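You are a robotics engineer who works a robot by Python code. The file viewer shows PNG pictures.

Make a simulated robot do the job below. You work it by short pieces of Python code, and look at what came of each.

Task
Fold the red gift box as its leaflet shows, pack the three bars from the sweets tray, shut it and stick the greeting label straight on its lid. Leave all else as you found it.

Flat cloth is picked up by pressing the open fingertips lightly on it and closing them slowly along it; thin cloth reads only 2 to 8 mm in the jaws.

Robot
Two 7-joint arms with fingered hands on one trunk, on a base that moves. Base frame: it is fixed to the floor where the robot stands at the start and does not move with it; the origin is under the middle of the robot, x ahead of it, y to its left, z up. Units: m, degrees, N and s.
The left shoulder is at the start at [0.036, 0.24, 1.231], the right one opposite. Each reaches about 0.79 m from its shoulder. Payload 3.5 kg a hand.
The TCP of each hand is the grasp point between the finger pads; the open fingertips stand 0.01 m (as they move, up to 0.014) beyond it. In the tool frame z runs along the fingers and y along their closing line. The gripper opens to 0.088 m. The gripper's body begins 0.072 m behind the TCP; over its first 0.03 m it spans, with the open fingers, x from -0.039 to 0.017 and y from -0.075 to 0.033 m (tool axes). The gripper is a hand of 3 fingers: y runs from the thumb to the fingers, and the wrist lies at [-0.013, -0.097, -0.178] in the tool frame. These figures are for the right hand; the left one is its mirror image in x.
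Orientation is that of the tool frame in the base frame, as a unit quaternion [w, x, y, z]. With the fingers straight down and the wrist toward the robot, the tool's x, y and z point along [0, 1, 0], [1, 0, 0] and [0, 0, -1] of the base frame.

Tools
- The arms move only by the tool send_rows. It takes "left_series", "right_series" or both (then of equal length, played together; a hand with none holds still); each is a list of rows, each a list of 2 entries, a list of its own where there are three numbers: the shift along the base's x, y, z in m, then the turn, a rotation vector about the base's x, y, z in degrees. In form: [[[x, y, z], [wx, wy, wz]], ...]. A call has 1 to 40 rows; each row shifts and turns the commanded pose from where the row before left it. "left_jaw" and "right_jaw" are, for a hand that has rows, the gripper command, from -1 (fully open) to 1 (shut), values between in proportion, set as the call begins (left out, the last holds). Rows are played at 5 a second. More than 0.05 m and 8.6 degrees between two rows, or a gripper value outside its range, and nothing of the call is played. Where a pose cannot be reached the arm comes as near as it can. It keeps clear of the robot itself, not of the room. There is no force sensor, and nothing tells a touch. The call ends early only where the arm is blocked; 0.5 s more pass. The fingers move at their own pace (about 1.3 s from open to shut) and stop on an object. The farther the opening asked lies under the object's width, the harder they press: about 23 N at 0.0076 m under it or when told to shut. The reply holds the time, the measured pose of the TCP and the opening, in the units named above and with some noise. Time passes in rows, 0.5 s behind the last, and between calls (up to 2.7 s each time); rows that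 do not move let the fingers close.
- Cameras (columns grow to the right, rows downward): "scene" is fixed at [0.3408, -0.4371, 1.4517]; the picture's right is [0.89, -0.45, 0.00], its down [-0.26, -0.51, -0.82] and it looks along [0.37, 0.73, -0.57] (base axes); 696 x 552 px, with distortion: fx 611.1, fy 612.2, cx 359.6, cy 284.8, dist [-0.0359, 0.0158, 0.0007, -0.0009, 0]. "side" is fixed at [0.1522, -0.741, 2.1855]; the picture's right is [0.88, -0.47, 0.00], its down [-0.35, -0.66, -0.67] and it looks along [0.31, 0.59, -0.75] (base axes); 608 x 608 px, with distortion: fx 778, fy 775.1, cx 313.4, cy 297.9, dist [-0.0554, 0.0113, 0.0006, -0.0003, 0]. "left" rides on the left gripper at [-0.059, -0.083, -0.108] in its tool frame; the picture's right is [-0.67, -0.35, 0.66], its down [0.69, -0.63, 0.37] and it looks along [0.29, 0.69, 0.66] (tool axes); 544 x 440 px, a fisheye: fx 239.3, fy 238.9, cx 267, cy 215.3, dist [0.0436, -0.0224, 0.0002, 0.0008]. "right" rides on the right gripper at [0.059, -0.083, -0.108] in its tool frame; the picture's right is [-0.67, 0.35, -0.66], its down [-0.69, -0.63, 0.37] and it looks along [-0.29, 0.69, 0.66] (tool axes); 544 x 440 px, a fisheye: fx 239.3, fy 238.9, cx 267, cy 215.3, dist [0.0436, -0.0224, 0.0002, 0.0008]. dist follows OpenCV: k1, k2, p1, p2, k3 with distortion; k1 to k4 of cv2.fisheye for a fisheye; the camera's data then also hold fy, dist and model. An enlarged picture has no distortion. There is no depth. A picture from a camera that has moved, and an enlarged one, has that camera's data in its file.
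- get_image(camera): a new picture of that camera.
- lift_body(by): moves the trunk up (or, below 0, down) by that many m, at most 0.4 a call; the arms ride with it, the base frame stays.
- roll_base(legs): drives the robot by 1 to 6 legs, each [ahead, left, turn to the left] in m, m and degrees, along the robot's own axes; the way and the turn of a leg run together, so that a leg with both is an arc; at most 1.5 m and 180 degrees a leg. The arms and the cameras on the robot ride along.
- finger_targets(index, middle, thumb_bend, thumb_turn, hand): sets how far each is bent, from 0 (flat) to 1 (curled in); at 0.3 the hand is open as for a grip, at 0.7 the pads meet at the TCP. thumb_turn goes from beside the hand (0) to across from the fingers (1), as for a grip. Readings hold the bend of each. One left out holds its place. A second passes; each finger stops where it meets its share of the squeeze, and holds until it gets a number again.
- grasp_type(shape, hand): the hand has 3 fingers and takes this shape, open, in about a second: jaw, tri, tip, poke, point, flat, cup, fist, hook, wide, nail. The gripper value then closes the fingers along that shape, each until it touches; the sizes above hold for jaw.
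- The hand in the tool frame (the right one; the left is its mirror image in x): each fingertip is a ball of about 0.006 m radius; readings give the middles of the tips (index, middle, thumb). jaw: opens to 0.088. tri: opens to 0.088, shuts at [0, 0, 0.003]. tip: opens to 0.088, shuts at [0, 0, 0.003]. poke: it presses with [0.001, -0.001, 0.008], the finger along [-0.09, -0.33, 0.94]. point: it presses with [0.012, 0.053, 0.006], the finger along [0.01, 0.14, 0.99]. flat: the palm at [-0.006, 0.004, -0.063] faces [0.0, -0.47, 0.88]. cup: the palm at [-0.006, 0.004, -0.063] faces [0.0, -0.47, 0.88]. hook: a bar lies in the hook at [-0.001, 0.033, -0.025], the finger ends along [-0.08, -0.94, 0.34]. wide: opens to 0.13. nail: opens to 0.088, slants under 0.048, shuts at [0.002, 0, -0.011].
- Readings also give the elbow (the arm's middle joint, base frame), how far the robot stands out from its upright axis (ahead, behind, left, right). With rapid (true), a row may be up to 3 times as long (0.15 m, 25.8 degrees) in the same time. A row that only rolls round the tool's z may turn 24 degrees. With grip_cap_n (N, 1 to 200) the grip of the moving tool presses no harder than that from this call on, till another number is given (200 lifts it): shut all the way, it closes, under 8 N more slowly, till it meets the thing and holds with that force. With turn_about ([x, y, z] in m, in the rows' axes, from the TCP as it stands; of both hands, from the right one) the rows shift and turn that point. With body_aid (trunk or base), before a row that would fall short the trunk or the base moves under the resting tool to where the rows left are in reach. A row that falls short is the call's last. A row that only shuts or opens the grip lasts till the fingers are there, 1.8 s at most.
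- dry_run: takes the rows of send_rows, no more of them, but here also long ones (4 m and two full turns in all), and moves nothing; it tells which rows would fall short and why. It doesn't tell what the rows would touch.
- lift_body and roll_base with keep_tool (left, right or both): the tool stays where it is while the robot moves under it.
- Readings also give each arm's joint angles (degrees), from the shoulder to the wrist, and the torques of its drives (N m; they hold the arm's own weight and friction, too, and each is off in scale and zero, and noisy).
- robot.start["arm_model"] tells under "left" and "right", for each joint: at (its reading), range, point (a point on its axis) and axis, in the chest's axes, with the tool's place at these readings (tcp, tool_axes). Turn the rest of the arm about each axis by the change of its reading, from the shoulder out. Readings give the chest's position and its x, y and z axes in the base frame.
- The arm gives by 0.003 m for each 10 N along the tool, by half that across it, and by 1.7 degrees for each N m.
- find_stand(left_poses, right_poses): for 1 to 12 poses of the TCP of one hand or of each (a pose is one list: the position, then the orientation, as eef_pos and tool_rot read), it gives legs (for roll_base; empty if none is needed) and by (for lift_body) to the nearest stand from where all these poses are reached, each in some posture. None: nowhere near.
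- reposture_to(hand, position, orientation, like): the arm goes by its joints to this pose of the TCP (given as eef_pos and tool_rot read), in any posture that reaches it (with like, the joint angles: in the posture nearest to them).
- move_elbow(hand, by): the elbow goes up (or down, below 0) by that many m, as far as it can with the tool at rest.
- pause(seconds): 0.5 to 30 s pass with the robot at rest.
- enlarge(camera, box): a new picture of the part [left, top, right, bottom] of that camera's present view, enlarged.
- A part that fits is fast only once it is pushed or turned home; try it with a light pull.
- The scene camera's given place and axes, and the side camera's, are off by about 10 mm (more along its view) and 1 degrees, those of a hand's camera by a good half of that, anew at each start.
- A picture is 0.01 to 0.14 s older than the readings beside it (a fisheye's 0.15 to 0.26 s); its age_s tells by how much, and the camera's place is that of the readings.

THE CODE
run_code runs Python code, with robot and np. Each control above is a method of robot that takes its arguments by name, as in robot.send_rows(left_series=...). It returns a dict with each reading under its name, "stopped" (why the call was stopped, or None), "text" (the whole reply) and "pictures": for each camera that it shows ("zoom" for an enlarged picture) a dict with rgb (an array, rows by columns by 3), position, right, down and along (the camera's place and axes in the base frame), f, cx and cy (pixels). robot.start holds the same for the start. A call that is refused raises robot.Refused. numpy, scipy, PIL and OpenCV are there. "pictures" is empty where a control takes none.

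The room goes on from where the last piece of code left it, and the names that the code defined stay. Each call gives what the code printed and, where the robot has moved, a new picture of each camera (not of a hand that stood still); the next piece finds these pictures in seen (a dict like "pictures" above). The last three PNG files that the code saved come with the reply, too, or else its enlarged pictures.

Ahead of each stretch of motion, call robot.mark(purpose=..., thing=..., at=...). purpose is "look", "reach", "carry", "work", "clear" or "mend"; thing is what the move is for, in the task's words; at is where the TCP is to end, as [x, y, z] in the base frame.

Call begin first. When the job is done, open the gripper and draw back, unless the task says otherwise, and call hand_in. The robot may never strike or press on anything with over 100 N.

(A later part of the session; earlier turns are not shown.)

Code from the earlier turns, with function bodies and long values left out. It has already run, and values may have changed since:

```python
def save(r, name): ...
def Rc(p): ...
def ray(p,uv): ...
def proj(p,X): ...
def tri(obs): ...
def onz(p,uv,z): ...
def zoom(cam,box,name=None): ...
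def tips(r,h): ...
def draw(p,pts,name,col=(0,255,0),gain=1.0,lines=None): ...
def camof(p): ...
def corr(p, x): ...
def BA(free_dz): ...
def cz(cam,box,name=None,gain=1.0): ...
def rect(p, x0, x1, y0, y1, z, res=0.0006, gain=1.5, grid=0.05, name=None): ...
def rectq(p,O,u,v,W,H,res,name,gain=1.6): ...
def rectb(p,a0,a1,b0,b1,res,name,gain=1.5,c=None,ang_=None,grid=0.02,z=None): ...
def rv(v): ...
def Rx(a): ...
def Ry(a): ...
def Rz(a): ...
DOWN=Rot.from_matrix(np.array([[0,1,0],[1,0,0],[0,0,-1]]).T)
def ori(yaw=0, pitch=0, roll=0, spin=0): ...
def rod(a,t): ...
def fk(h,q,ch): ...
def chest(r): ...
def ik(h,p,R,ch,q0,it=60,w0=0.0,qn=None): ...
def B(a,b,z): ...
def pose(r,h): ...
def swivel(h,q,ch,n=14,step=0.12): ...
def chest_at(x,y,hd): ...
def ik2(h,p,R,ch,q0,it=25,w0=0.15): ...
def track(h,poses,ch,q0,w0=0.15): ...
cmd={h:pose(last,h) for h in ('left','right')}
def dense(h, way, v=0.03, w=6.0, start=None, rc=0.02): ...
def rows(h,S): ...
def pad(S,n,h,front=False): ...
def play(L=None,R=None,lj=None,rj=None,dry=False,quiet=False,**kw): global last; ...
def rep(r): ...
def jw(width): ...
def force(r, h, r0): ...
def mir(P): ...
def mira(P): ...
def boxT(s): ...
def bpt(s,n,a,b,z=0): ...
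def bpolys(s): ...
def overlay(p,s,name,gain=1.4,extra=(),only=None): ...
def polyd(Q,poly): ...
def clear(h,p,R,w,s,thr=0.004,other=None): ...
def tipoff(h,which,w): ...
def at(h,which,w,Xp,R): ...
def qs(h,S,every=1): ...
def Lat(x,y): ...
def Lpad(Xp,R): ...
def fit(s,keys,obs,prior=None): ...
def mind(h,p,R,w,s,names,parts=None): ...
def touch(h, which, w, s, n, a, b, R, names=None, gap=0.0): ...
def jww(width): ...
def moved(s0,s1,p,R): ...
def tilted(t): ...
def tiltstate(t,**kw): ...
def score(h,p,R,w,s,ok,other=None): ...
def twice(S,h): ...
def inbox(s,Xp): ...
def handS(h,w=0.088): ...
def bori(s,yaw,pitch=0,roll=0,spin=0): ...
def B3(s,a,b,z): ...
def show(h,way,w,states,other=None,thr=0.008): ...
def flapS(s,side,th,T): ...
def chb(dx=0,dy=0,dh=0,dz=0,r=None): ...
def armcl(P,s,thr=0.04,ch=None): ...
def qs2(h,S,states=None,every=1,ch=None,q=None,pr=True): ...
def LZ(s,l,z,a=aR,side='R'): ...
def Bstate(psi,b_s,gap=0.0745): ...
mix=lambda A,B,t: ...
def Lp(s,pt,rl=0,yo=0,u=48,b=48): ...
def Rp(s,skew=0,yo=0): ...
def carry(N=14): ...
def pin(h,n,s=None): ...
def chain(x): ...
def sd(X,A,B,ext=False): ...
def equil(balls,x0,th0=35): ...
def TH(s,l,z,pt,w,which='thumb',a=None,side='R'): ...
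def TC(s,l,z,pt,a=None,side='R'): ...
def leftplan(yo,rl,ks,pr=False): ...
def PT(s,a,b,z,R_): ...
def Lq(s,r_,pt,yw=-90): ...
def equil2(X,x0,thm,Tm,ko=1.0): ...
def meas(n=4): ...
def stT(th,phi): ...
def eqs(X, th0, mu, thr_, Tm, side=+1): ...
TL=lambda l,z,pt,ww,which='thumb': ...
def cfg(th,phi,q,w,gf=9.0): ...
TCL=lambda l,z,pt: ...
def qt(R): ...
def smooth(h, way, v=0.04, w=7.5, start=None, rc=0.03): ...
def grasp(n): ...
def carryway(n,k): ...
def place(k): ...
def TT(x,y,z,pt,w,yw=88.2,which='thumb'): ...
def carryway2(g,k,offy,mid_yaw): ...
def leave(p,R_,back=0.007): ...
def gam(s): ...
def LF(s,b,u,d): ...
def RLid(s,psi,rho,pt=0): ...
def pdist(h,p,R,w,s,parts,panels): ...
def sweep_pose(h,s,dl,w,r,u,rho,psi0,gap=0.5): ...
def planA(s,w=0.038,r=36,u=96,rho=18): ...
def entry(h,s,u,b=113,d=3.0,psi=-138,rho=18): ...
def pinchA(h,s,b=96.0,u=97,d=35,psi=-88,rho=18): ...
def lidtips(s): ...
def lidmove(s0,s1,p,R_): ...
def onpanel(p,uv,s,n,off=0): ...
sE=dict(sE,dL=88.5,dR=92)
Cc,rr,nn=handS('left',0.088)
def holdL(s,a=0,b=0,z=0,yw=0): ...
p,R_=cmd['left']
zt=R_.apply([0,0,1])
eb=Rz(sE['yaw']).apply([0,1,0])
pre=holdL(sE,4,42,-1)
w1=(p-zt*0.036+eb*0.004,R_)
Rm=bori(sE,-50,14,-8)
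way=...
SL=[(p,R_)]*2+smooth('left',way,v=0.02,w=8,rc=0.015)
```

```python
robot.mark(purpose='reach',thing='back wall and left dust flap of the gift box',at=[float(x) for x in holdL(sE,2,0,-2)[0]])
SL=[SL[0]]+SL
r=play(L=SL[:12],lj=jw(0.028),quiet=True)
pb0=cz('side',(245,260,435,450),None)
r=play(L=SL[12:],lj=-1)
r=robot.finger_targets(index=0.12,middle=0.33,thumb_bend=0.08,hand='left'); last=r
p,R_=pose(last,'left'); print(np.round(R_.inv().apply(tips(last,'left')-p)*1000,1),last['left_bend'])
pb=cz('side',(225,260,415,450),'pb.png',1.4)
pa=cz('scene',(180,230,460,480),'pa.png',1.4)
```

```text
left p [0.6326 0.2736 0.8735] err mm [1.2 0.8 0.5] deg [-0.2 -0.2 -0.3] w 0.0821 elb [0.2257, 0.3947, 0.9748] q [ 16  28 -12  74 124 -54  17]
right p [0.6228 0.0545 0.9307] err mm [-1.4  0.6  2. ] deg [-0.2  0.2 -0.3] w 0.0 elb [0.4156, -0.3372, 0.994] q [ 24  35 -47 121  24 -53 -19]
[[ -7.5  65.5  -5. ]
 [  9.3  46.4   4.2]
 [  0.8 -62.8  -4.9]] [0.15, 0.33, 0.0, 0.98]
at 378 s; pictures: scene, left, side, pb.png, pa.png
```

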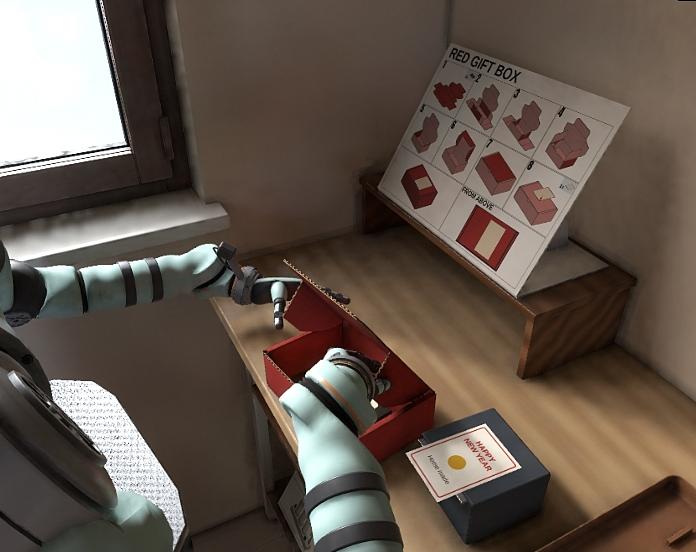

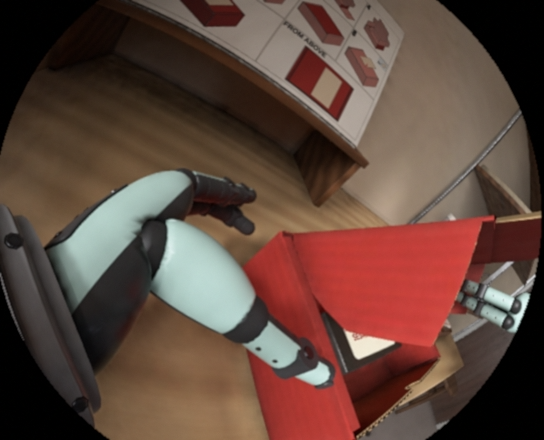

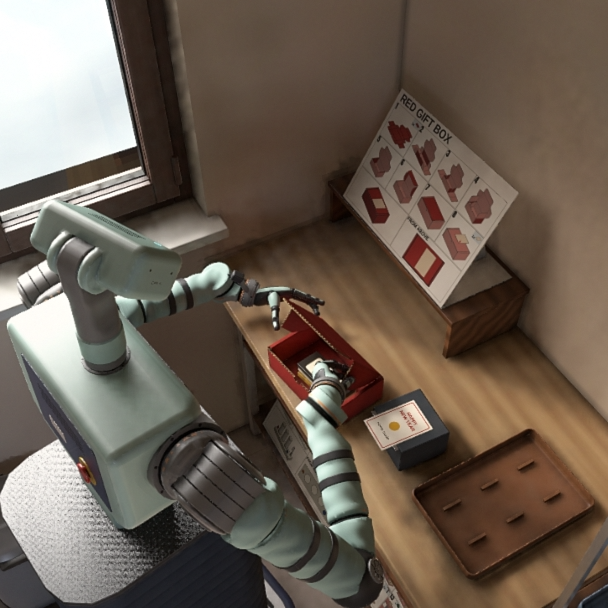

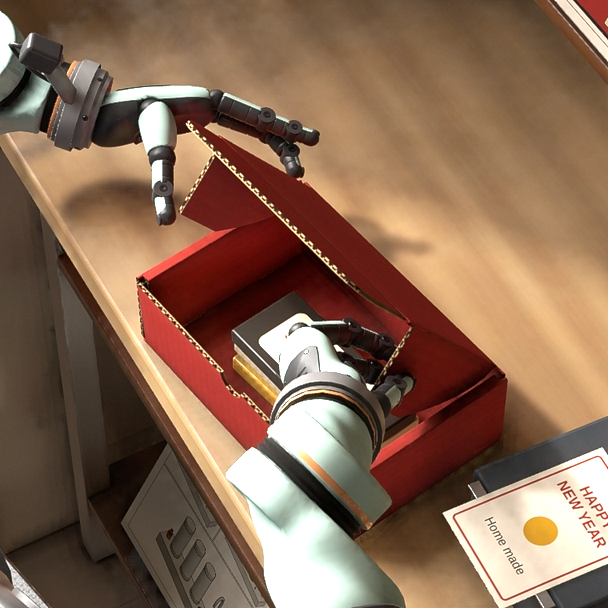

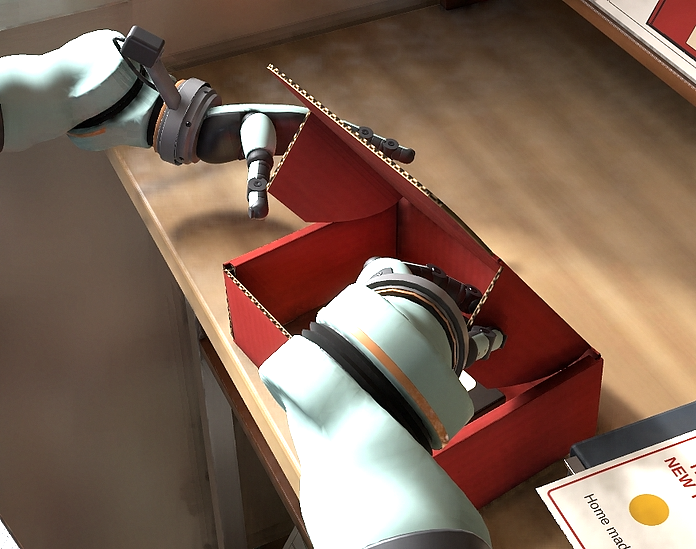

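```python
obs=[(pb,'front',(-137,105.7),(140,284)),(pb,'floor',(-70,107),(143,338)),(pb,'oR',(70.5,-175),(507,378)),(pb,'floor',(70,-108),(501,444)),(pb,'tuck',(326,87),(189,123)),(pb,'lid',(270,-97),(409,324)),(pb,'dL',(244,156),(180,212)),(pb,'dL',(195,156),(215,230)),
(pa,'front',(-137,105.7),(226,269)),(pa,'floor',(-70,107),(233,336)),(pa,'oR',(70.5,-175),(603,356)),(pa,'floor',(70,-108),(597,433)),(pa,'tuck',(326,87),(269,66)),(pa,'lid',(270,-97),(500,262)),(pa,'dL',(244,156),(268,192)),(pa,'dL',(195,156),(306,222))]
sE=fit(sE,['lid','x','y','yaw','dL','back'],obs)
tM=np.array([0.0093,0.0464,0.0042]); tT=np.array([0.0008,-0.0628,-0.0049]); tI=np.array([-0.0075,0.0655,-0.005])
def holdL2(s,a=0,b=0,z=0,yw=5):
    R_=bori(s,yw,0,-80,9); f=B3(s,77.0+a,84+b,50+z); return (f-R_.apply(tM),R_)
H=holdL2(sE); print([inbox(sE,H[0]+H[1].apply(t)) for t in (tI,tM,tT)],[inbox(sE,t) for t in tips(last,'left')])
```

```text
{'lid': 36.4, 'x': 0.6214, 'y': 0.1421, 'yaw': 10.1, 'dL': 86.9, 'back': 88.7} res [ 0 -3  3  2 -1 -1  0 -6 -2 -1  2  0  0  1  1  1  0 -1  2  5 -1  2 -2  3 -1  1  1  0 -1 -2  0  0]
[array([98., 93., 65.]), array([77., 84., 50.]), array([-30.,  79.,  77.])] [array([100., 133.,  69.]), array([ 79., 127.,  54.]), array([-28., 131.,  81.])]
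at 378 s; pictures: none, as the robot has not moved
```

```python
cmd['left']=(cmd['left'][0]*0.5+pose(last,'left')[0]*0.5,cmd['left'][1])
H=holdL2(sE,1,3,-1.5)
SL=dense('left',[holdL2(sE,3.5,6,2.5)],v=0.011,w=2)+dense('left',[H],v=0.003,start=holdL2(sE,3.5,6,2.5))
r=play(L=SL)
print([inbox(sE,t) for t in tips(last,'left')],last['left_bend'])
pl=cz('left',(200,170,420,420),'pl.png',1.5)
pa=cz('scene',(230,270,380,400),'pa.png',1.6)
sS=dict(sE,lid=38.5+90-sE['back'],dL=88.5,dR=88.5)
wT=0.062
def tuckpose(s,tau,r,pt,yw=25,b=52,gap=7.35,w=wT):
    st=dict(s,tuck=tau); return at('right','thumb',w,bpt(st,'tuck',270+r,b,-gap),bori(s,yw,pt))
TAU=[(-5,53),(10,53),(25,52),(40,51),(55,49),(70,47),(85,45),(95,44),(104,43)]
wS=[tuckpose(sS,t,r_,2) for t,r_ in TAU]
for (t,r_),(p,R_) in zip(TAU,wS): print(t,inbox(sS,p),clear('right',p,R_,wT,dict(sS,tuck=t),0.012))
p,R_=cmd['right']; zt=R_.apply([0,0,1]); eb=Rz(sE['yaw']).apply([0,1,0])
top=tuckpose(sE,0,53,2,gap=17)
wayR=[(p-zt*0.038-eb*0.004,R_),(B3(sE,-75,-125,175),mix(R_,top[1],0.25)),(B3(sE,-55,-85,255),mix(R_,top[1],0.65)),(top[0]+[0,-0.025,0.018],top[1]),top]
SR=[(p,R_)]*3+smooth('right',wayR,v=0.032,w=8,rc=0.025)
print(len(SR),[(i,c) for i,c in enumerate([clear('right',p_,R2,0.028 if i<10 else wT,sE,0.012) for i,(p_,R2) in enumerate(SR)]) if c])
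qs2('right',SR+wS,sE,every=2); d=play(R=SR+wS,dry=True)
```

```text
left p [0.6391 0.2318 0.869 ] err mm [-0.6  0.7  1.6] deg [-0.1 -0.5 -0.4] w 0.1159 elb [0.2128, 0.3708, 0.9606] q [ 14  24 -16  80 113 -41  19]
right p [0.6228 0.0545 0.9307] err mm [-1.4  0.6  2. ] deg [-0.1  0.1 -0.3] w 0.0 elb [0.4156, -0.3372, 0.994] q [ 24  35 -47 121  24 -53 -19]
[array([103., 100.,  67.]), array([78., 87., 50.]), array([-28.,  82.,  73.])] [0.11, 0.33, 0.13, 1.0]
-5 [ -2.  68. 225.] {'thumb-tuck': 0}
10 [-13.  68. 217.] {'thumb-tuck': 0}
25 [-22.  68. 206.] {'thumb-tuck': 0}
40 [-27.  68. 194.] {'thumb-tuck': 0}
55 [-28.  68. 181.] {'index-lid': 9, 'index-tuck': 10, 'thumb-tuck': 0}
70 [-26.  68. 168.] {'index-lid': 4, 'middle-lid': 8, 'index-dL': 7, 'index-tuck': 9, 'thumb-tuck': 0}
85 [-20.  68. 158.] {'index-lid': 1, 'middle-lid': 6, 'index-dL': 5, 'thumb-tuck': 0}
95 [-16.  68. 151.] {'index-lid': 1, 'middle-lid': 6, 'index-dL': 5, 'thumb-tuck': 0}
104 [-11.  68. 147.] {'index-lid': 2, 'middle-lid': 6, 'index-dL': 6, 'thumb-tuck': 0}
18 [(0, {'thumb-dR': 4}), (1, {'thumb-dR': 4}), (2, {'thumb-dR': 4}), (3, {'thumb-dR': 6}), (8, {'middle-tuck': 6}), (9, {'index-tuck': 8, 'middle-tuck': 1}), (10, {'index-tuck': 8}), (14, {'thumb-tuck': 11}), (17, {'thumb-tuck': 10})]
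1 [0.624 0.054 0.929] [ 27  37 -51 120  21 -51 -14] err 0.000 elb [ 0.43 -0.34  1.01] wr [ 0.5  -0.07  1.04] {}
3 [0.612 0.05  0.937] [ 28  39 -53 124  20 -54 -10] err 0.000 elb [ 0.43 -0.35  1.01] wr [ 0.49 -0.07  1.05] {}
5 [0.583 0.027 0.962] [ 25  41 -50 134  24 -67   2] err 0.000 elb [ 0.42 -0.36  1.01] wr [ 0.46 -0.09  1.08] {}
7 [0.572 0.014 0.99 ] [ 26  38 -45 140  34 -85  19] err 0.000 elb [ 0.43 -0.35  1.01] wr [ 0.45 -0.09  1.12] {}
9 [0.577 0.031 1.024] [  35   31  -42  138   49 -106   41] err 0.000 elb [ 0.46 -0.3   1.02] wr [ 0.46 -0.06  1.17] {}
11 [0.586 0.061 1.055] [  46   25  -40  131   64 -122   65] err 0.000 elb [ 0.5  -0.25  1.05] wr [ 0.48 -0.02  1.21] {}
13 [0.602 0.119 1.056] [  57   20  -45  117   67 -121   79] err 0.000 elb [ 0.53 -0.2   1.08] wr [0.51 0.05 1.22] {}
15 [0.616 0.172 1.054] [  65   15  -48  102   69 -116   89] err 0.000 elb [ 0.54 -0.16  1.11] wr [0.54 0.1  1.23] {}
17 [0.621 0.211 1.036] [  69   11  -52   92   65 -107   88] err 0.000 elb [ 0.54 -0.13  1.12] wr [0.54 0.14 1.21] {}
19 [0.596 0.206 1.019] [  67   11  -56   97   64 -109   93] err 0.000 elb [ 0.54 -0.14  1.11] wr [0.52 0.14 1.19] {}
21 [0.583 0.204 0.996] [  65   12  -59   99   62 -107   95] err 0.000 elb [ 0.53 -0.14  1.1 ] wr [0.51 0.13 1.17] {}
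23 [0.584 0.204 0.97 ] [  62   11  -61   97   57 -103   93] err 0.000 elb [ 0.53 -0.15  1.09] wr [0.51 0.13 1.14] {}
25 [0.594 0.206 0.953] [ 61  11 -61  94  54 -99  89] err 0.000 elb [ 0.52 -0.15  1.08] wr [0.52 0.14 1.13] {}
26 [0.599 0.207 0.949] [ 60  10 -60  92  53 -98  87] err 0.000 elb [ 0.52 -0.15  1.08] wr [0.52 0.14 1.12] {}
27 rows; every row is in reach
right fingertips at the last pose, as now bent (base frame): [[0.592, 0.208, 0.947], [0.601, 0.198, 0.947], [0.587, 0.199, 0.946]]
at 380 s; pictures: scene, left, side, pl.png, pa.png
```

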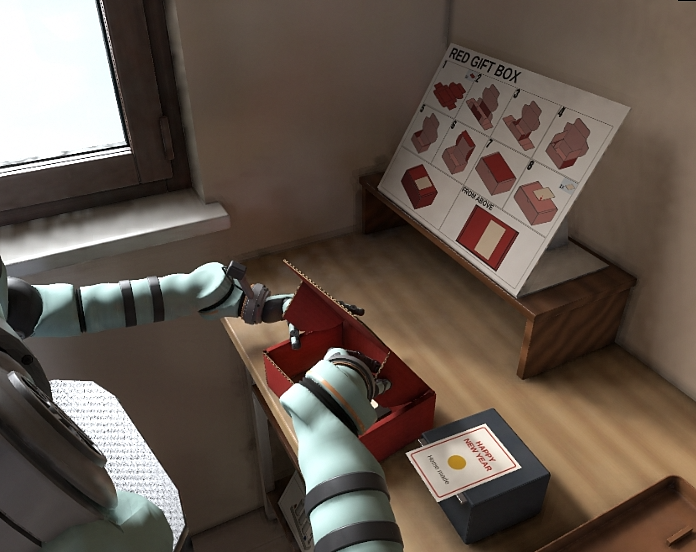

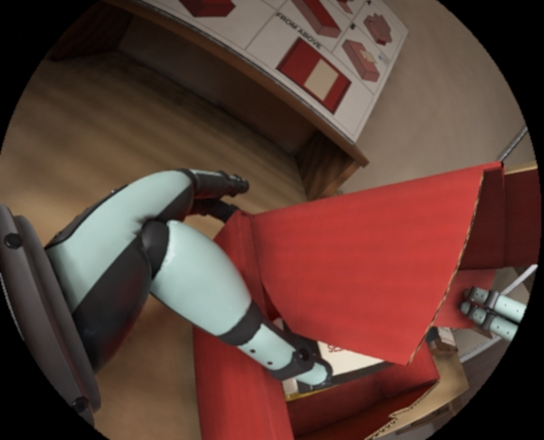

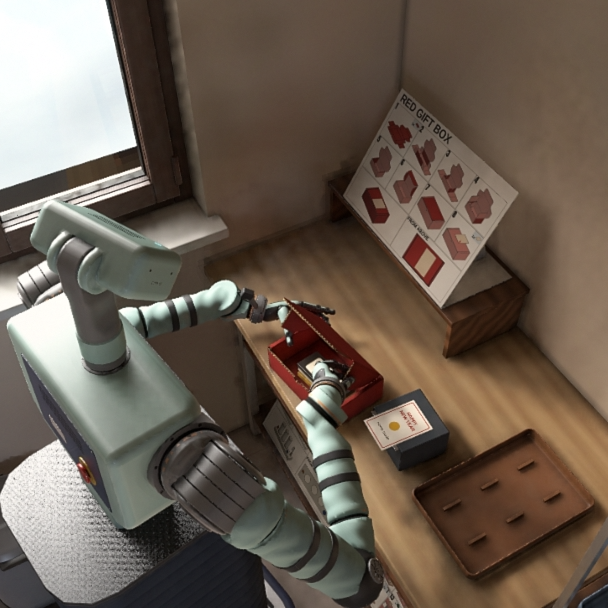

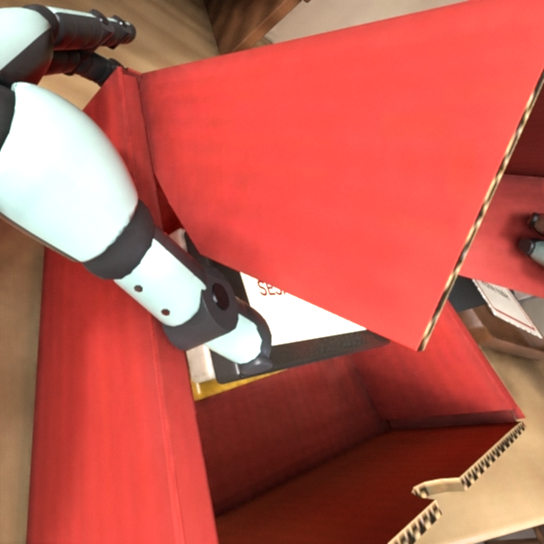

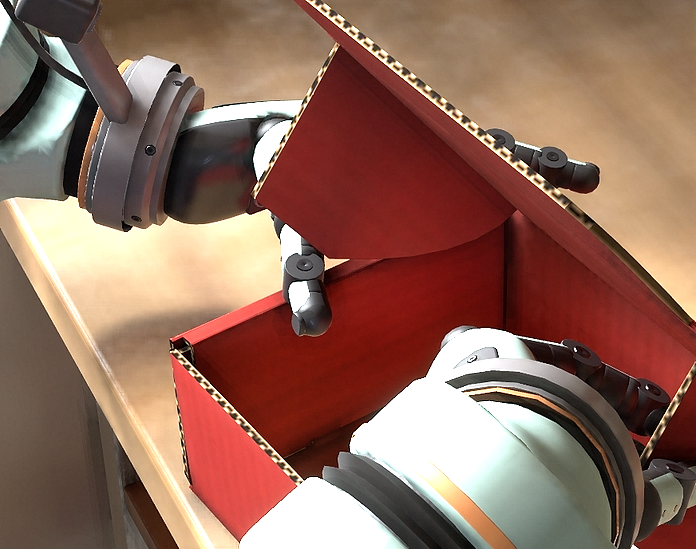

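```python
top=tuckpose(sE,0,53,8,gap=19)
wayR=[(p-zt*0.038-eb*0.004,R_),(B3(sE,-78,-142,175),mix(R_,top[1],0.22)),(B3(sE,-62,-115,262),mix(R_,top[1],0.6)),(top[0]+[0,-0.03,0.022],top[1]),top]
SR=[(p,R_)]*3+smooth('right',wayR,v=0.034,w=8,rc=0.025)
cl=[(i,c) for i,c in enumerate([clear('right',p_,R2,0.028 if i<11 else wT,sE,0.010) for i,(p_,R2) in enumerate(SR)]) if c]; print(len(SR),cl)
if all(i<5 for i,c in cl):
    robot.mark(purpose='reach',thing='tuck of the gift box',at=[float(x) for x in top[0]])
    r=play(R=SR[:11],rj=jw(0.028),quiet=True)
    r=play(R=SR[11:],rj=jw(wT))
    pb=cz('side',(225,250,415,440),'pb.png',1.4)
    pa=cz('scene',(220,220,460,480),'pa.png',1.4)
    pl=cz('left',(200,120,500,420),'pl.png',1.5)
```

```text
18 [(0, {'thumb-dR': 4}), (1, {'thumb-dR': 4}), (2, {'thumb-dR': 4}), (3, {'thumb-dR': 6})]
left p [0.6392 0.2322 0.8685] err mm [-0.5  1.1  1.1] deg [-0.3 -0.3 -0.2] w 0.1165 elb [0.2155, 0.3722, 0.9598] q [ 13  24 -16  80 113 -41  19]
right p [0.621  0.2114 1.0407] err mm [-0.7  0.8 -0.6] deg [ 0.   0.  -0.1] w 0.0611 elb [0.5322, -0.137, 1.1011] q [  65   10  -51   97   57 -108   87]
at 387 s; pictures: scene, right, side, pb.png, pa.png, pl.png
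```

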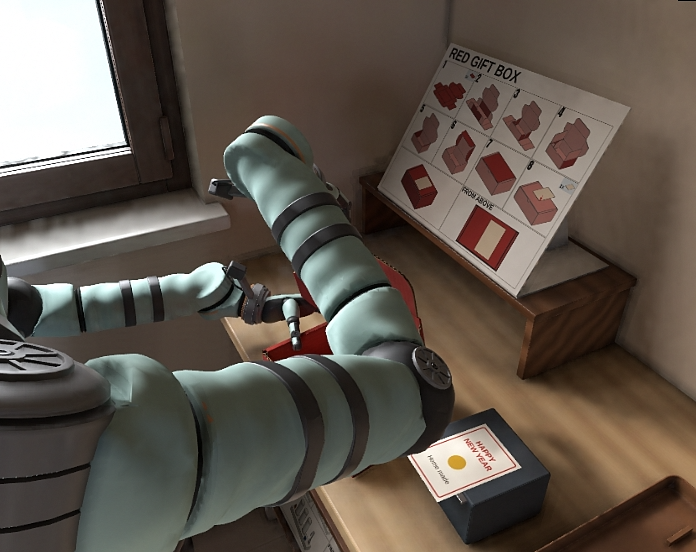

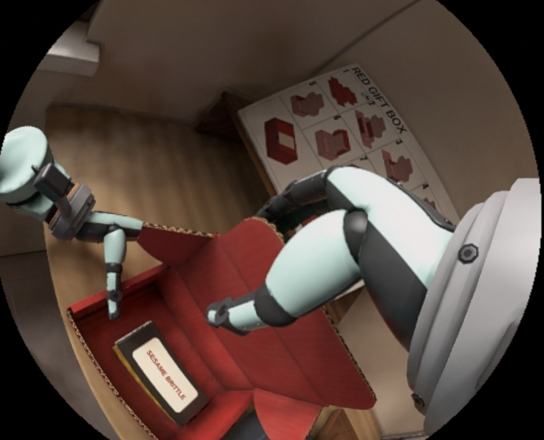

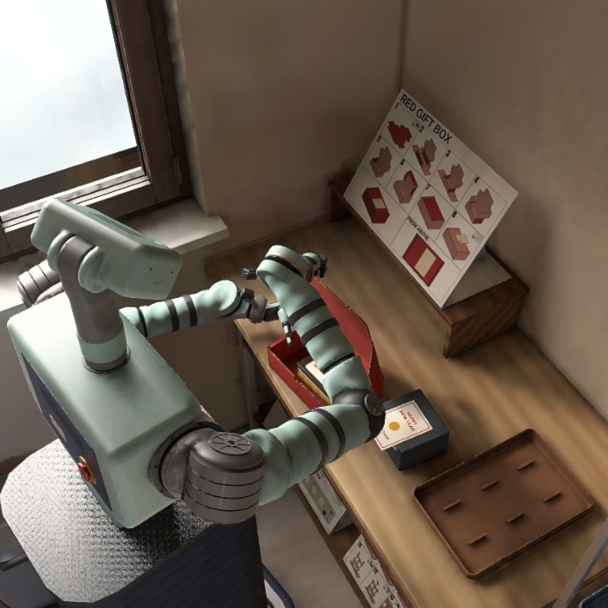

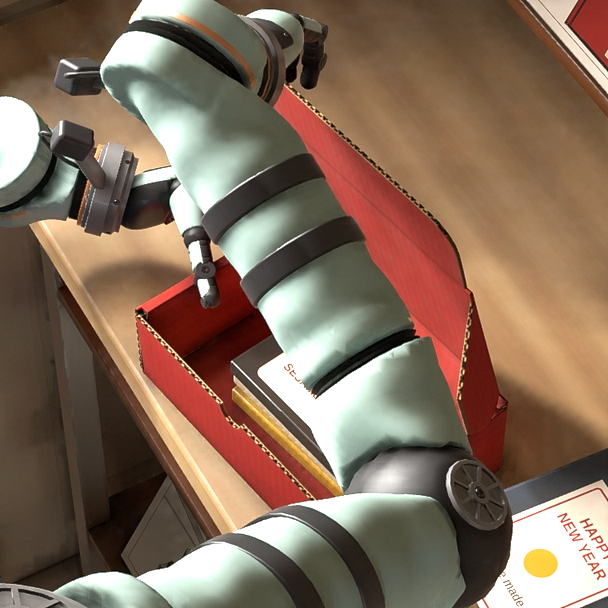

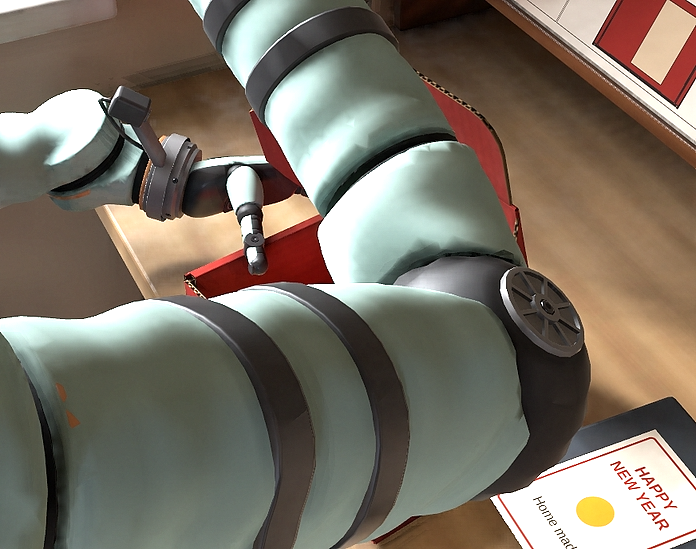

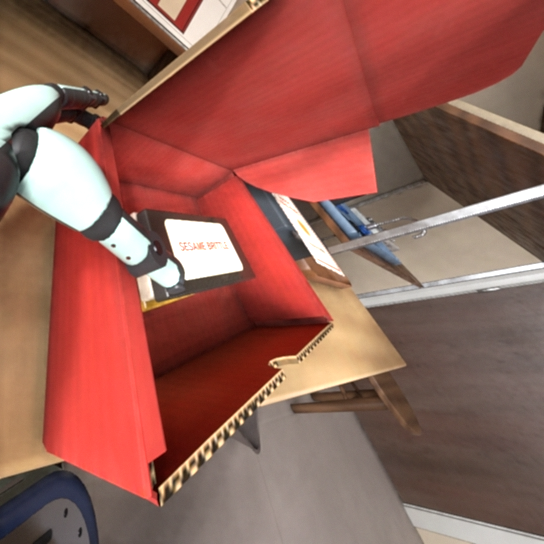

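```python
pr=cz('right',(60,170,400,440),'pr.png',1.5)
pl2=cz('left',(200,0,500,260),'pl2.png',1.5)
pb2=cz('side',(340,300,400,400),'pb2.png',1.5)
```

```text
at 387 s; pictures: pr.png, pl2.png, pb2.png
```

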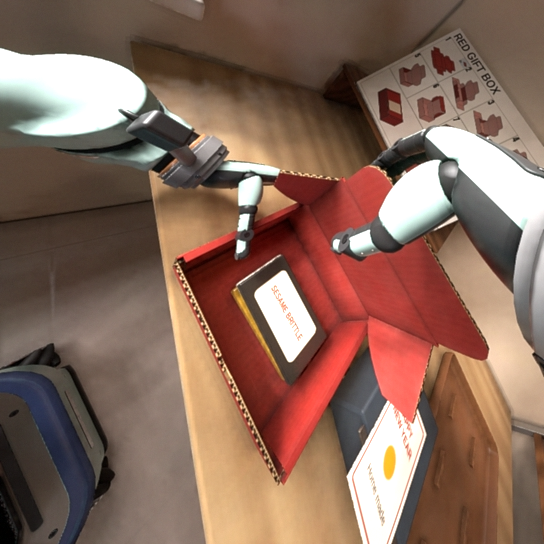

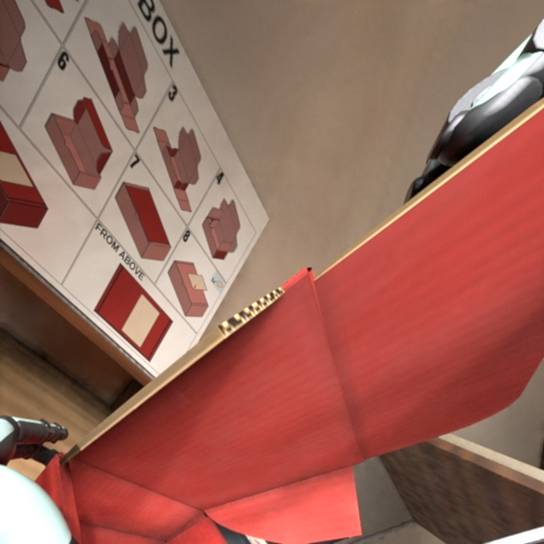

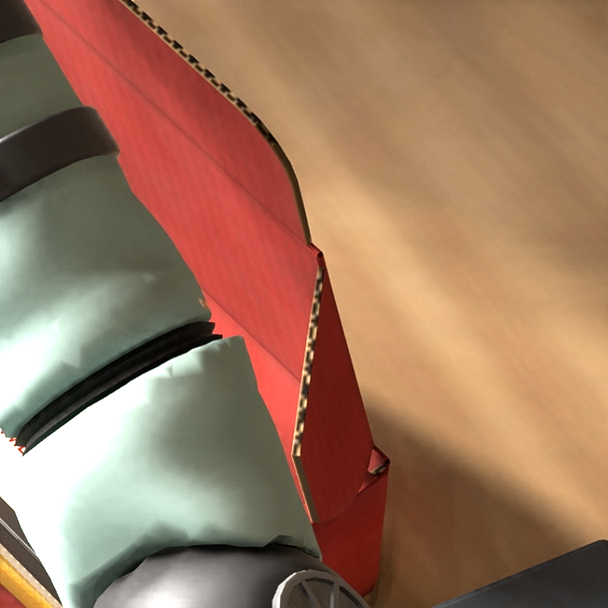

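```python
obs=[(pb,'front',(-137,105.7),(139,316)),(pb,'floor',(-70,107),(143,369)),(pb2,'oR',(70.5,-175),(390,462)),(pb2,'lid',(270,-97),(321,254)),(pb2,'dR',(244,-156),(297,457)),(pb2,'dR',(195,-156),(312,521)),(pb2,'tuck',(326,-87),(280,150)),
(pr,'front',(-137,105.7),(177,264)),(pr,'front',(-137,-105.7),(280,484)),(pr,'dR',(244,-156),(413,422)),(pr,'dL',(244,156),(280,171)),(pr,'lid',(270,97),(345,179)),(pr,'lid',(270,-97),(437,345)),(pr,'tuck',(326,-87),(488,350)),(pr,'tuck',(326,87),(372,166)),(pl2,'dL',(244,156),(222,327)),(pl2,'lid',(270,97),(311,269))]
sH=fit(dict(sE,lid=10,dL=55,dR=55,tuck=0),['x','y','yaw','lid','dL','dR','tuck'],obs)
overlay(pr,sH,'pr.png',only=['lid','dL','dR','tuck'],extra=list(tips(last,'right')))
print(gam(sH),lidtips(sH),clear('right',*pose(last,'right'),wT,sH,0.02))
print([inbox(sH,t) for t in tips(last,'left')])
```

```text
{'x': 0.624, 'y': 0.1442, 'yaw': 11.0, 'lid': 14.9, 'dL': 48.8, 'dR': 53.4, 'tuck': -1.5} res [ 2 -4  4  1  1  0 -1  1 -2 -3  3  1 -1 -6  2 -1  4 -4  0  5 -3  1 -4  0  1  3  1 10  3  1 13 -3  0 -1]
13.590099964608527 [[[-9, 98, -29], [-18, 86, 0], [29, 82, 95]], [[175, 86, -13], [173, 73, -19], [181, 52, 54]]] {'index-tuck': 3, 'middle-tuck': 10}
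[array([101.,  98.,  66.]), array([75., 86., 51.]), array([-29.,  82.,  73.])]
at 387 s; pictures: pr.png
```

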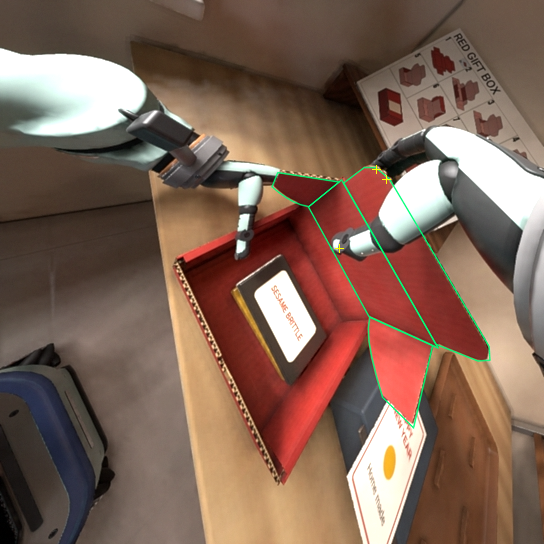

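```python
def tpinch(s,g,tau,lag=0,b=35,r=39,sk=20,off=0):
    st=dict(s,lid=g+90-s['back'],tuck=tau)
    R_=Rz(s['yaw'])*Ry(-(g+tau+lag))*Rx(sk)*DOWN
    return (bpt(st,'tuck',270+r,b,0)-R_.apply([0,off,0]),R_),st
TT_=[(13.6,-1.5),(0,12),(-12,28),(-20,45),(-24,62),(-25,80),(-25,97)]
wP=[];stP=[]
for g,t in TT_:
    x,st=tpinch(sH,g,t,0.125*max(t,0)); wP.append(x); stP.append(st)
    print(g,t,inbox(sH,x[0]),clear('right',*x,0.003,st,0.02,other=(*pose(last,'left'),0.088)))
S=dense('right',wP,v=0.012,w=6)
qs2('right',S,stP[-1],every=2); d=play(R=S,dry=True)
print(set(handS('right',0.01)[2]))
```

```text
13.6 -1.5 [ 31.  35. 235.] {'index-tuck': 0, 'middle-tuck': 0, 'thumb-tuck': 0}
0 12 [ 62.  35. 239.] {'index-tuck': 0, 'middle-tuck': 1, 'thumb-tuck': 0}
-12 28 [ 87.  35. 236.] {'index-tuck': 0, 'middle-tuck': 1, 'thumb-tuck': 0}
-20 45 [100.  35. 228.] {'index-tuck': 0, 'middle-tuck': 1, 'thumb-tuck': 0}
-24 62 [101.  35. 220.] {'index-tuck': 0, 'middle-tuck': 1, 'thumb-tuck': 0}
-25 80 [ 95.  35. 211.] {'index-tuck': 0, 'middle-tuck': 1, 'thumb-tuck': 0}
-25 97 [ 90.  35. 201.] {'wrist-front': -2, 'index-tuck': 0, 'middle-tuck': 1, 'thumb-tuck': 0, 'HANDS cam-thumb': 38}
1 [0.632 0.2   1.04 ] [  61   13  -50  100   52 -105   95] err 0.000 elb [ 0.53 -0.15  1.09] wr [0.53 0.11 1.19] {}
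3 [0.643 0.19  1.038] [  56   13  -48  103   45 -104  103] err 0.000 elb [ 0.52 -0.17  1.07] wr [0.53 0.1  1.18] {}
5 [0.66  0.187 1.039] [  55   13  -46  102   42 -101  104] err 0.000 elb [ 0.51 -0.17  1.06] wr [0.55 0.09 1.18] {}
7 [0.682 0.191 1.041] [ 56  13 -45  97  39 -95 101] err 0.000 elb [ 0.52 -0.17  1.07] wr [0.56 0.09 1.17] {}
9 [0.704 0.196 1.037] [ 56  13 -47  94  30 -87  98] err 0.000 elb [ 0.52 -0.17  1.06] wr [0.57 0.1  1.16] {}
11 [0.715 0.198 1.03 ] [ 51  13 -49  94  11 -76  97] err 0.000 elb [ 0.5  -0.18  1.04] wr [0.56 0.09 1.12] {}
13 [0.716 0.198 1.023] [ 46  12 -51  93 -11 -66  99] err 0.000 elb [ 0.48 -0.18  1.02] wr [0.55 0.09 1.07] {}
15 [0.713 0.197 1.018] [ 41  10 -52  89 -34 -58 106] err 0.000 elb [ 0.46 -0.18  1.  ] wr [0.54 0.09 1.03] {}
17 [0.71  0.197 1.012] [ 38   9 -54  83 -59 -55 121] err 0.000 elb [ 0.45 -0.18  0.99] wr [0.54 0.09 0.99] {}
19 [0.707 0.196 1.006] [ 40   8 -59  73 -76 -63 141] err 0.000 elb [ 0.45 -0.18  0.99] wr [0.55 0.09 0.94] {'front': 35}
20 [0.705 0.196 1.003] [ 41   7 -61  67 -82 -69 150] err 0.000 elb [ 0.45 -0.17  1.  ] wr [0.55 0.09 0.92] {'front': 14, 'eFR': 39, 'oR': 39, 'sR': 37, 'iR': 37}
21 rows; every row is in reach
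right fingertips at the last pose, as now bent (base frame): [[0.709, 0.203, 1.039], [0.717, 0.19, 1.04], [0.703, 0.196, 0.964]]
{np.str_('cam'), np.str_('palm'), np.str_('index'), np.str_('thumb'), np.str_('wrist'), np.str_('middle')}
at 387 s; pictures: scene, side
```

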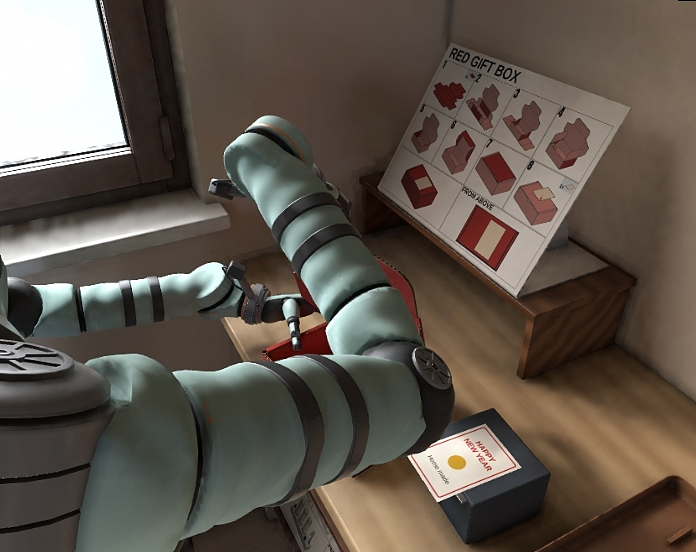

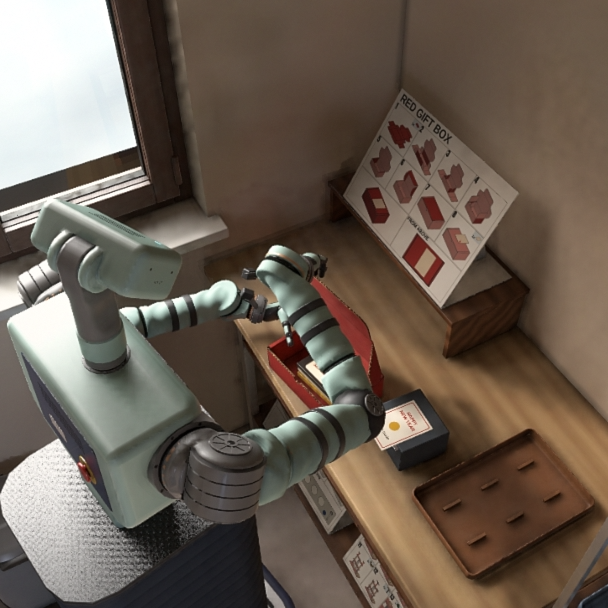

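```python
x0,_=tpinch(sH,13.6,-1.5)
S=dense('right',[x0],v=0.007,w=6); print(len(S),[clear('right',*s_,wT,sH,0.004) for s_ in S])
robot.mark(purpose='reach',thing='tuck of the gift box',at=[float(x) for x in x0[0]])
r=play(R=S,rj=jw(0.03),quiet=True)
r=play(R=[cmd['right']],rj=1)
T=boxT(sH)['tuck']; print(np.round((tips(last,'right')-T[1])@T[0]*1000,1),last['right_bend'])
p,R_=pose(last,'right'); print(np.round(R_.inv().apply(tips(last,'right')-p)*1000,1))
pr=cz('right',(130,150,400,400),'pr.png',1.4)
```

```text
6 [{}, {}, {}, {}, {}, {}]
left p [0.6392 0.2323 0.8685] err mm [-0.5  1.2  1.1] deg [-0.2 -0.1 -0.2] w 0.1165 elb [0.218, 0.372, 0.9595] q [ 13  24 -16  80 113 -41  19]
right p [0.6481 0.1841 1.0373] err mm [ 0.2 -0.5 -0.1] deg [-0.4  0.1  0.1] w 0.0 elb [0.5124, -0.1744, 1.0624] q [  55   14  -48  104   44 -103  108]
[[306.6  43.1  -3.3]
 [302.7  27.   -6.1]
 [306.2  35.1   5.9]] [0.69, 0.71, 0.7, 1.0]
[[ 7.3  3.3  5. ]
 [-9.2  6.   3.3]
 [-0.3 -5.9  2.8]]
at 390 s; pictures: scene, right, side, pr.png
```

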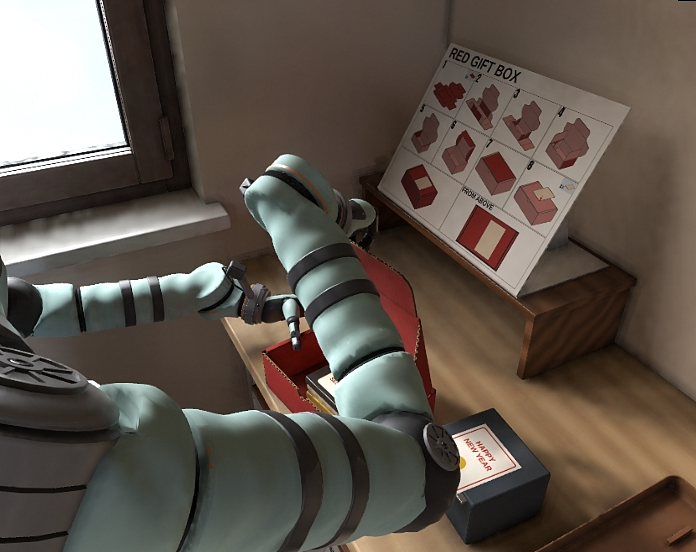

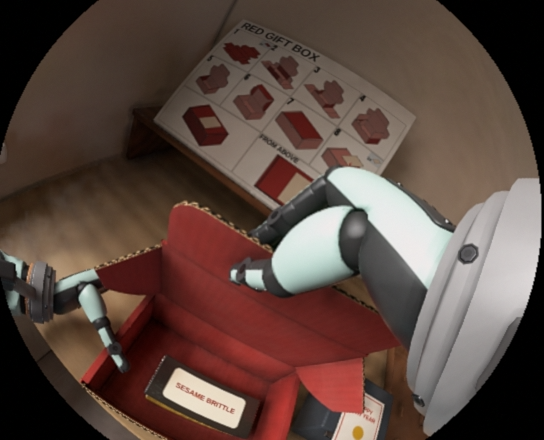

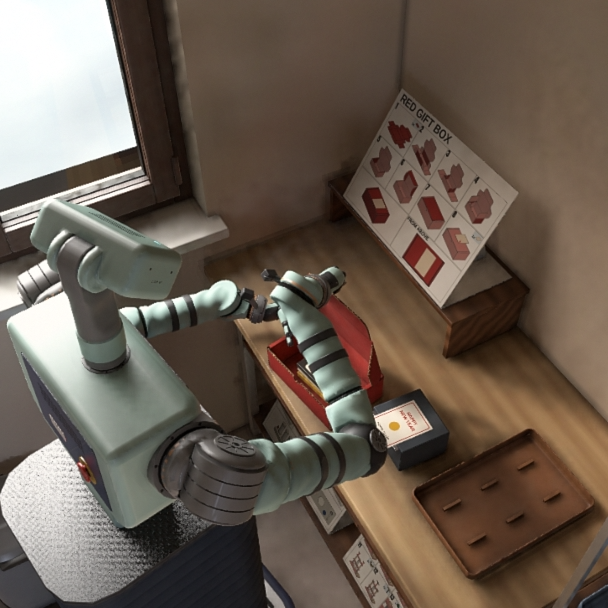

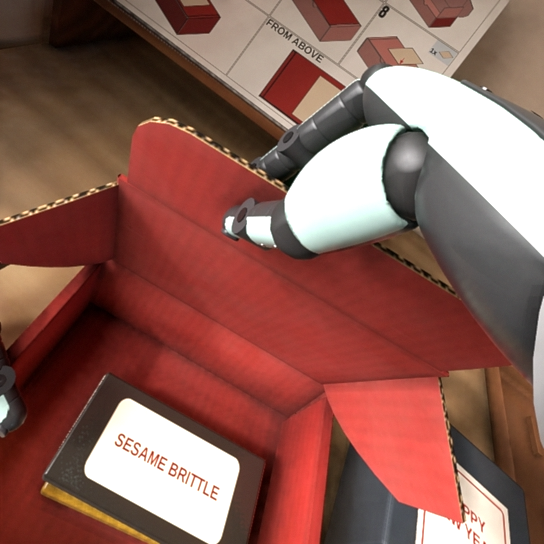

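```python
TT_=[(2,12),(-9,28),(-17,45),(-21,62)]
wP=[tpinch(sH,g,t,0.125*t)[0] for g,t in TT_]
robot.mark(purpose='work',thing='tuck of the gift box',at=[float(x) for x in tpinch(sH,-22,90,11)[0][0]])
r=play(R=dense('right',wP,v=0.011,w=5.5))
pb=cz('side',(255,230,445,430),'pb.png',1.4)
pr=cz('right',(130,150,400,400),'pr.png',1.4)
pa=cz('scene',(300,200,500,420),'pa.png',1.4)
```

```text
left p [0.6388 0.2321 0.8688] err mm [-0.9  1.   1.4] deg [-0.2 -0.3 -0.2] w 0.1164 elb [0.2155, 0.3735, 0.9595] q [ 14  24 -16  80 113 -41  19]
right p [0.7065 0.1963 1.0249] err mm [-1.8 -0.   1.3] deg [0.1 0.1 0.3] w 0.0 elb [0.5125, -0.2006, 1.0552] q [ 53  18 -64  94 -11 -74 117]
at 393 s; pictures: scene, right, side, pb.png, pr.png, pa.png
```

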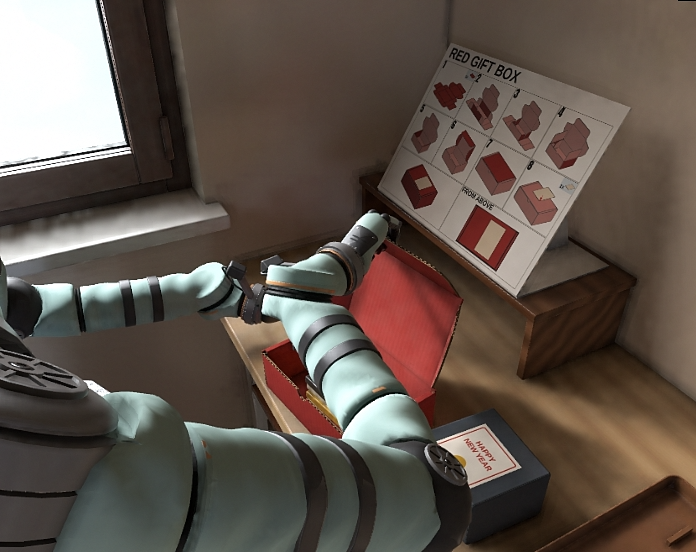

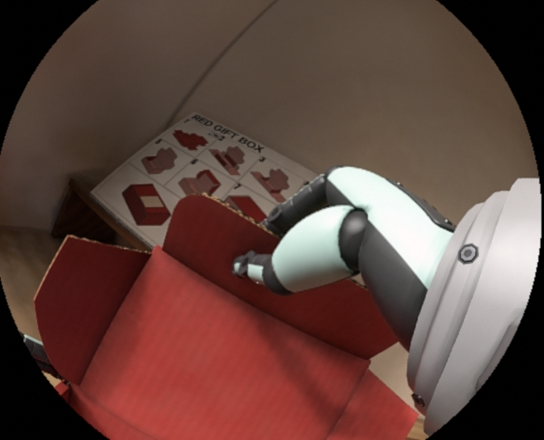

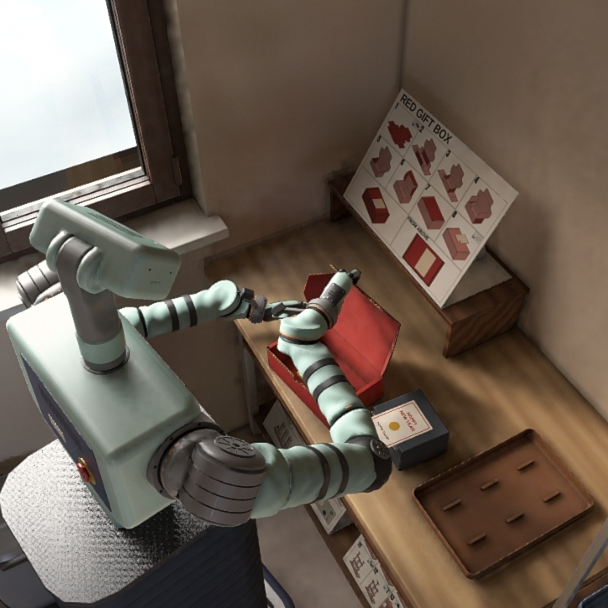

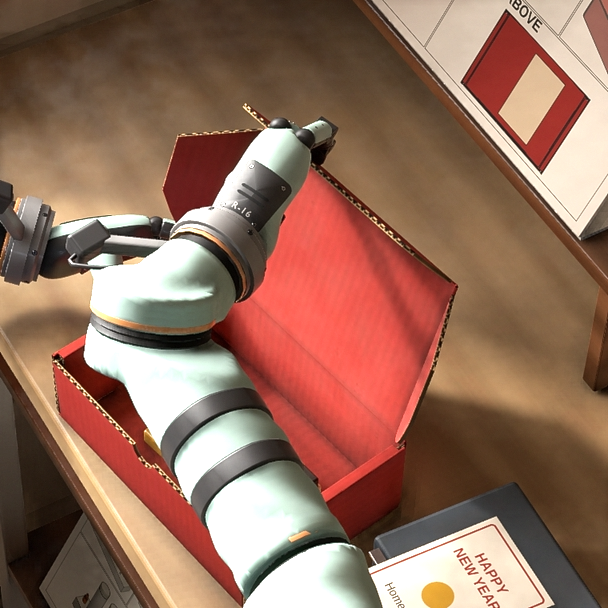

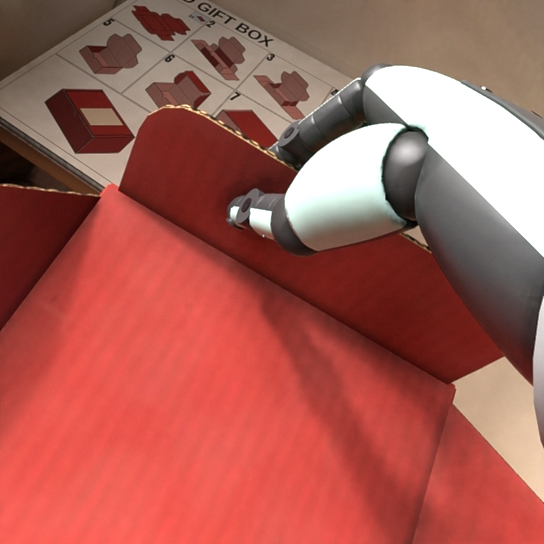

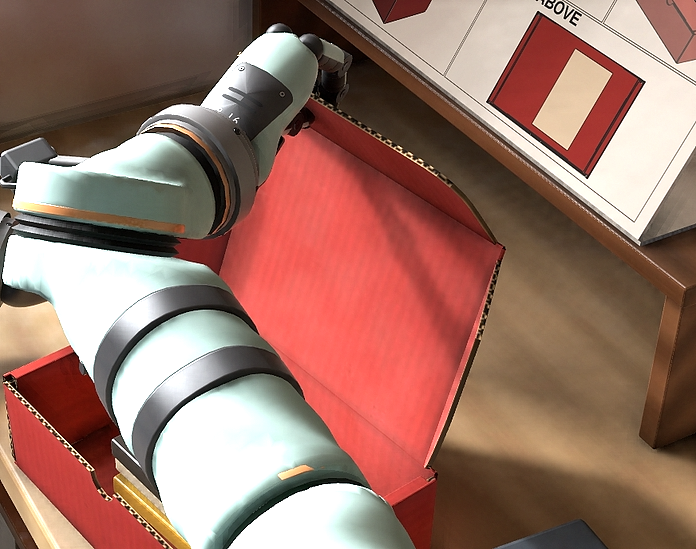

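```python
obs=[(pb,'front',(-137,105.7),(55,361)),(pb,'floor',(-70,107),(59,412)),(pb,'oR',(70.5,-175),(406,443)),(pb,'lid',(270,-97),(457,286)),(pb,'dL',(244,156),(177,137)),(pb,'dL',(195,156),(163,187)),(pb,'tuck',(326,87),(246,105)),
(pa,'front',(-137,105.7),(6,382)),(pa,'oR',(70.5,-175),(437,472)),(pa,'lid',(270,-97),(503,248)),(pa,'dR',(244,-156),(479,341)),(pa,'tuck',(333,-73),(440,175)),(pa,'tuck',(313,-93),(478,207)),(pr,'tuck',(333,73),(187,107)),(pr,'lid',(270,97),(108,185)),(pr,'lid',(270,-97),(454,388))]
sI=fit(dict(sH,lid=-19,tuck=58),['x','y','yaw','lid','dL','dR','tuck'],obs); print(gam(sI))
overlay(pa,sI,'pa.png',only=['lid','dR','tuck']); overlay(pr,sI,'pr.png',only=['lid','tuck'])
```

```text
{'x': 0.6226, 'y': 0.1442, 'yaw': 11.3, 'lid': -18.6, 'dL': 49.3, 'dR': 53.1, 'tuck': 53.5} res [ 1 -2  3  2  0  1  0  0  0 -3 -3  2 -3 -1  2 -2  0  4  2  2  1 -4 -9 -8 -6 -2  7  7 -4  6 -4  4]
-19.95719439213798
at 393 s; pictures: pa.png, pr.png
```

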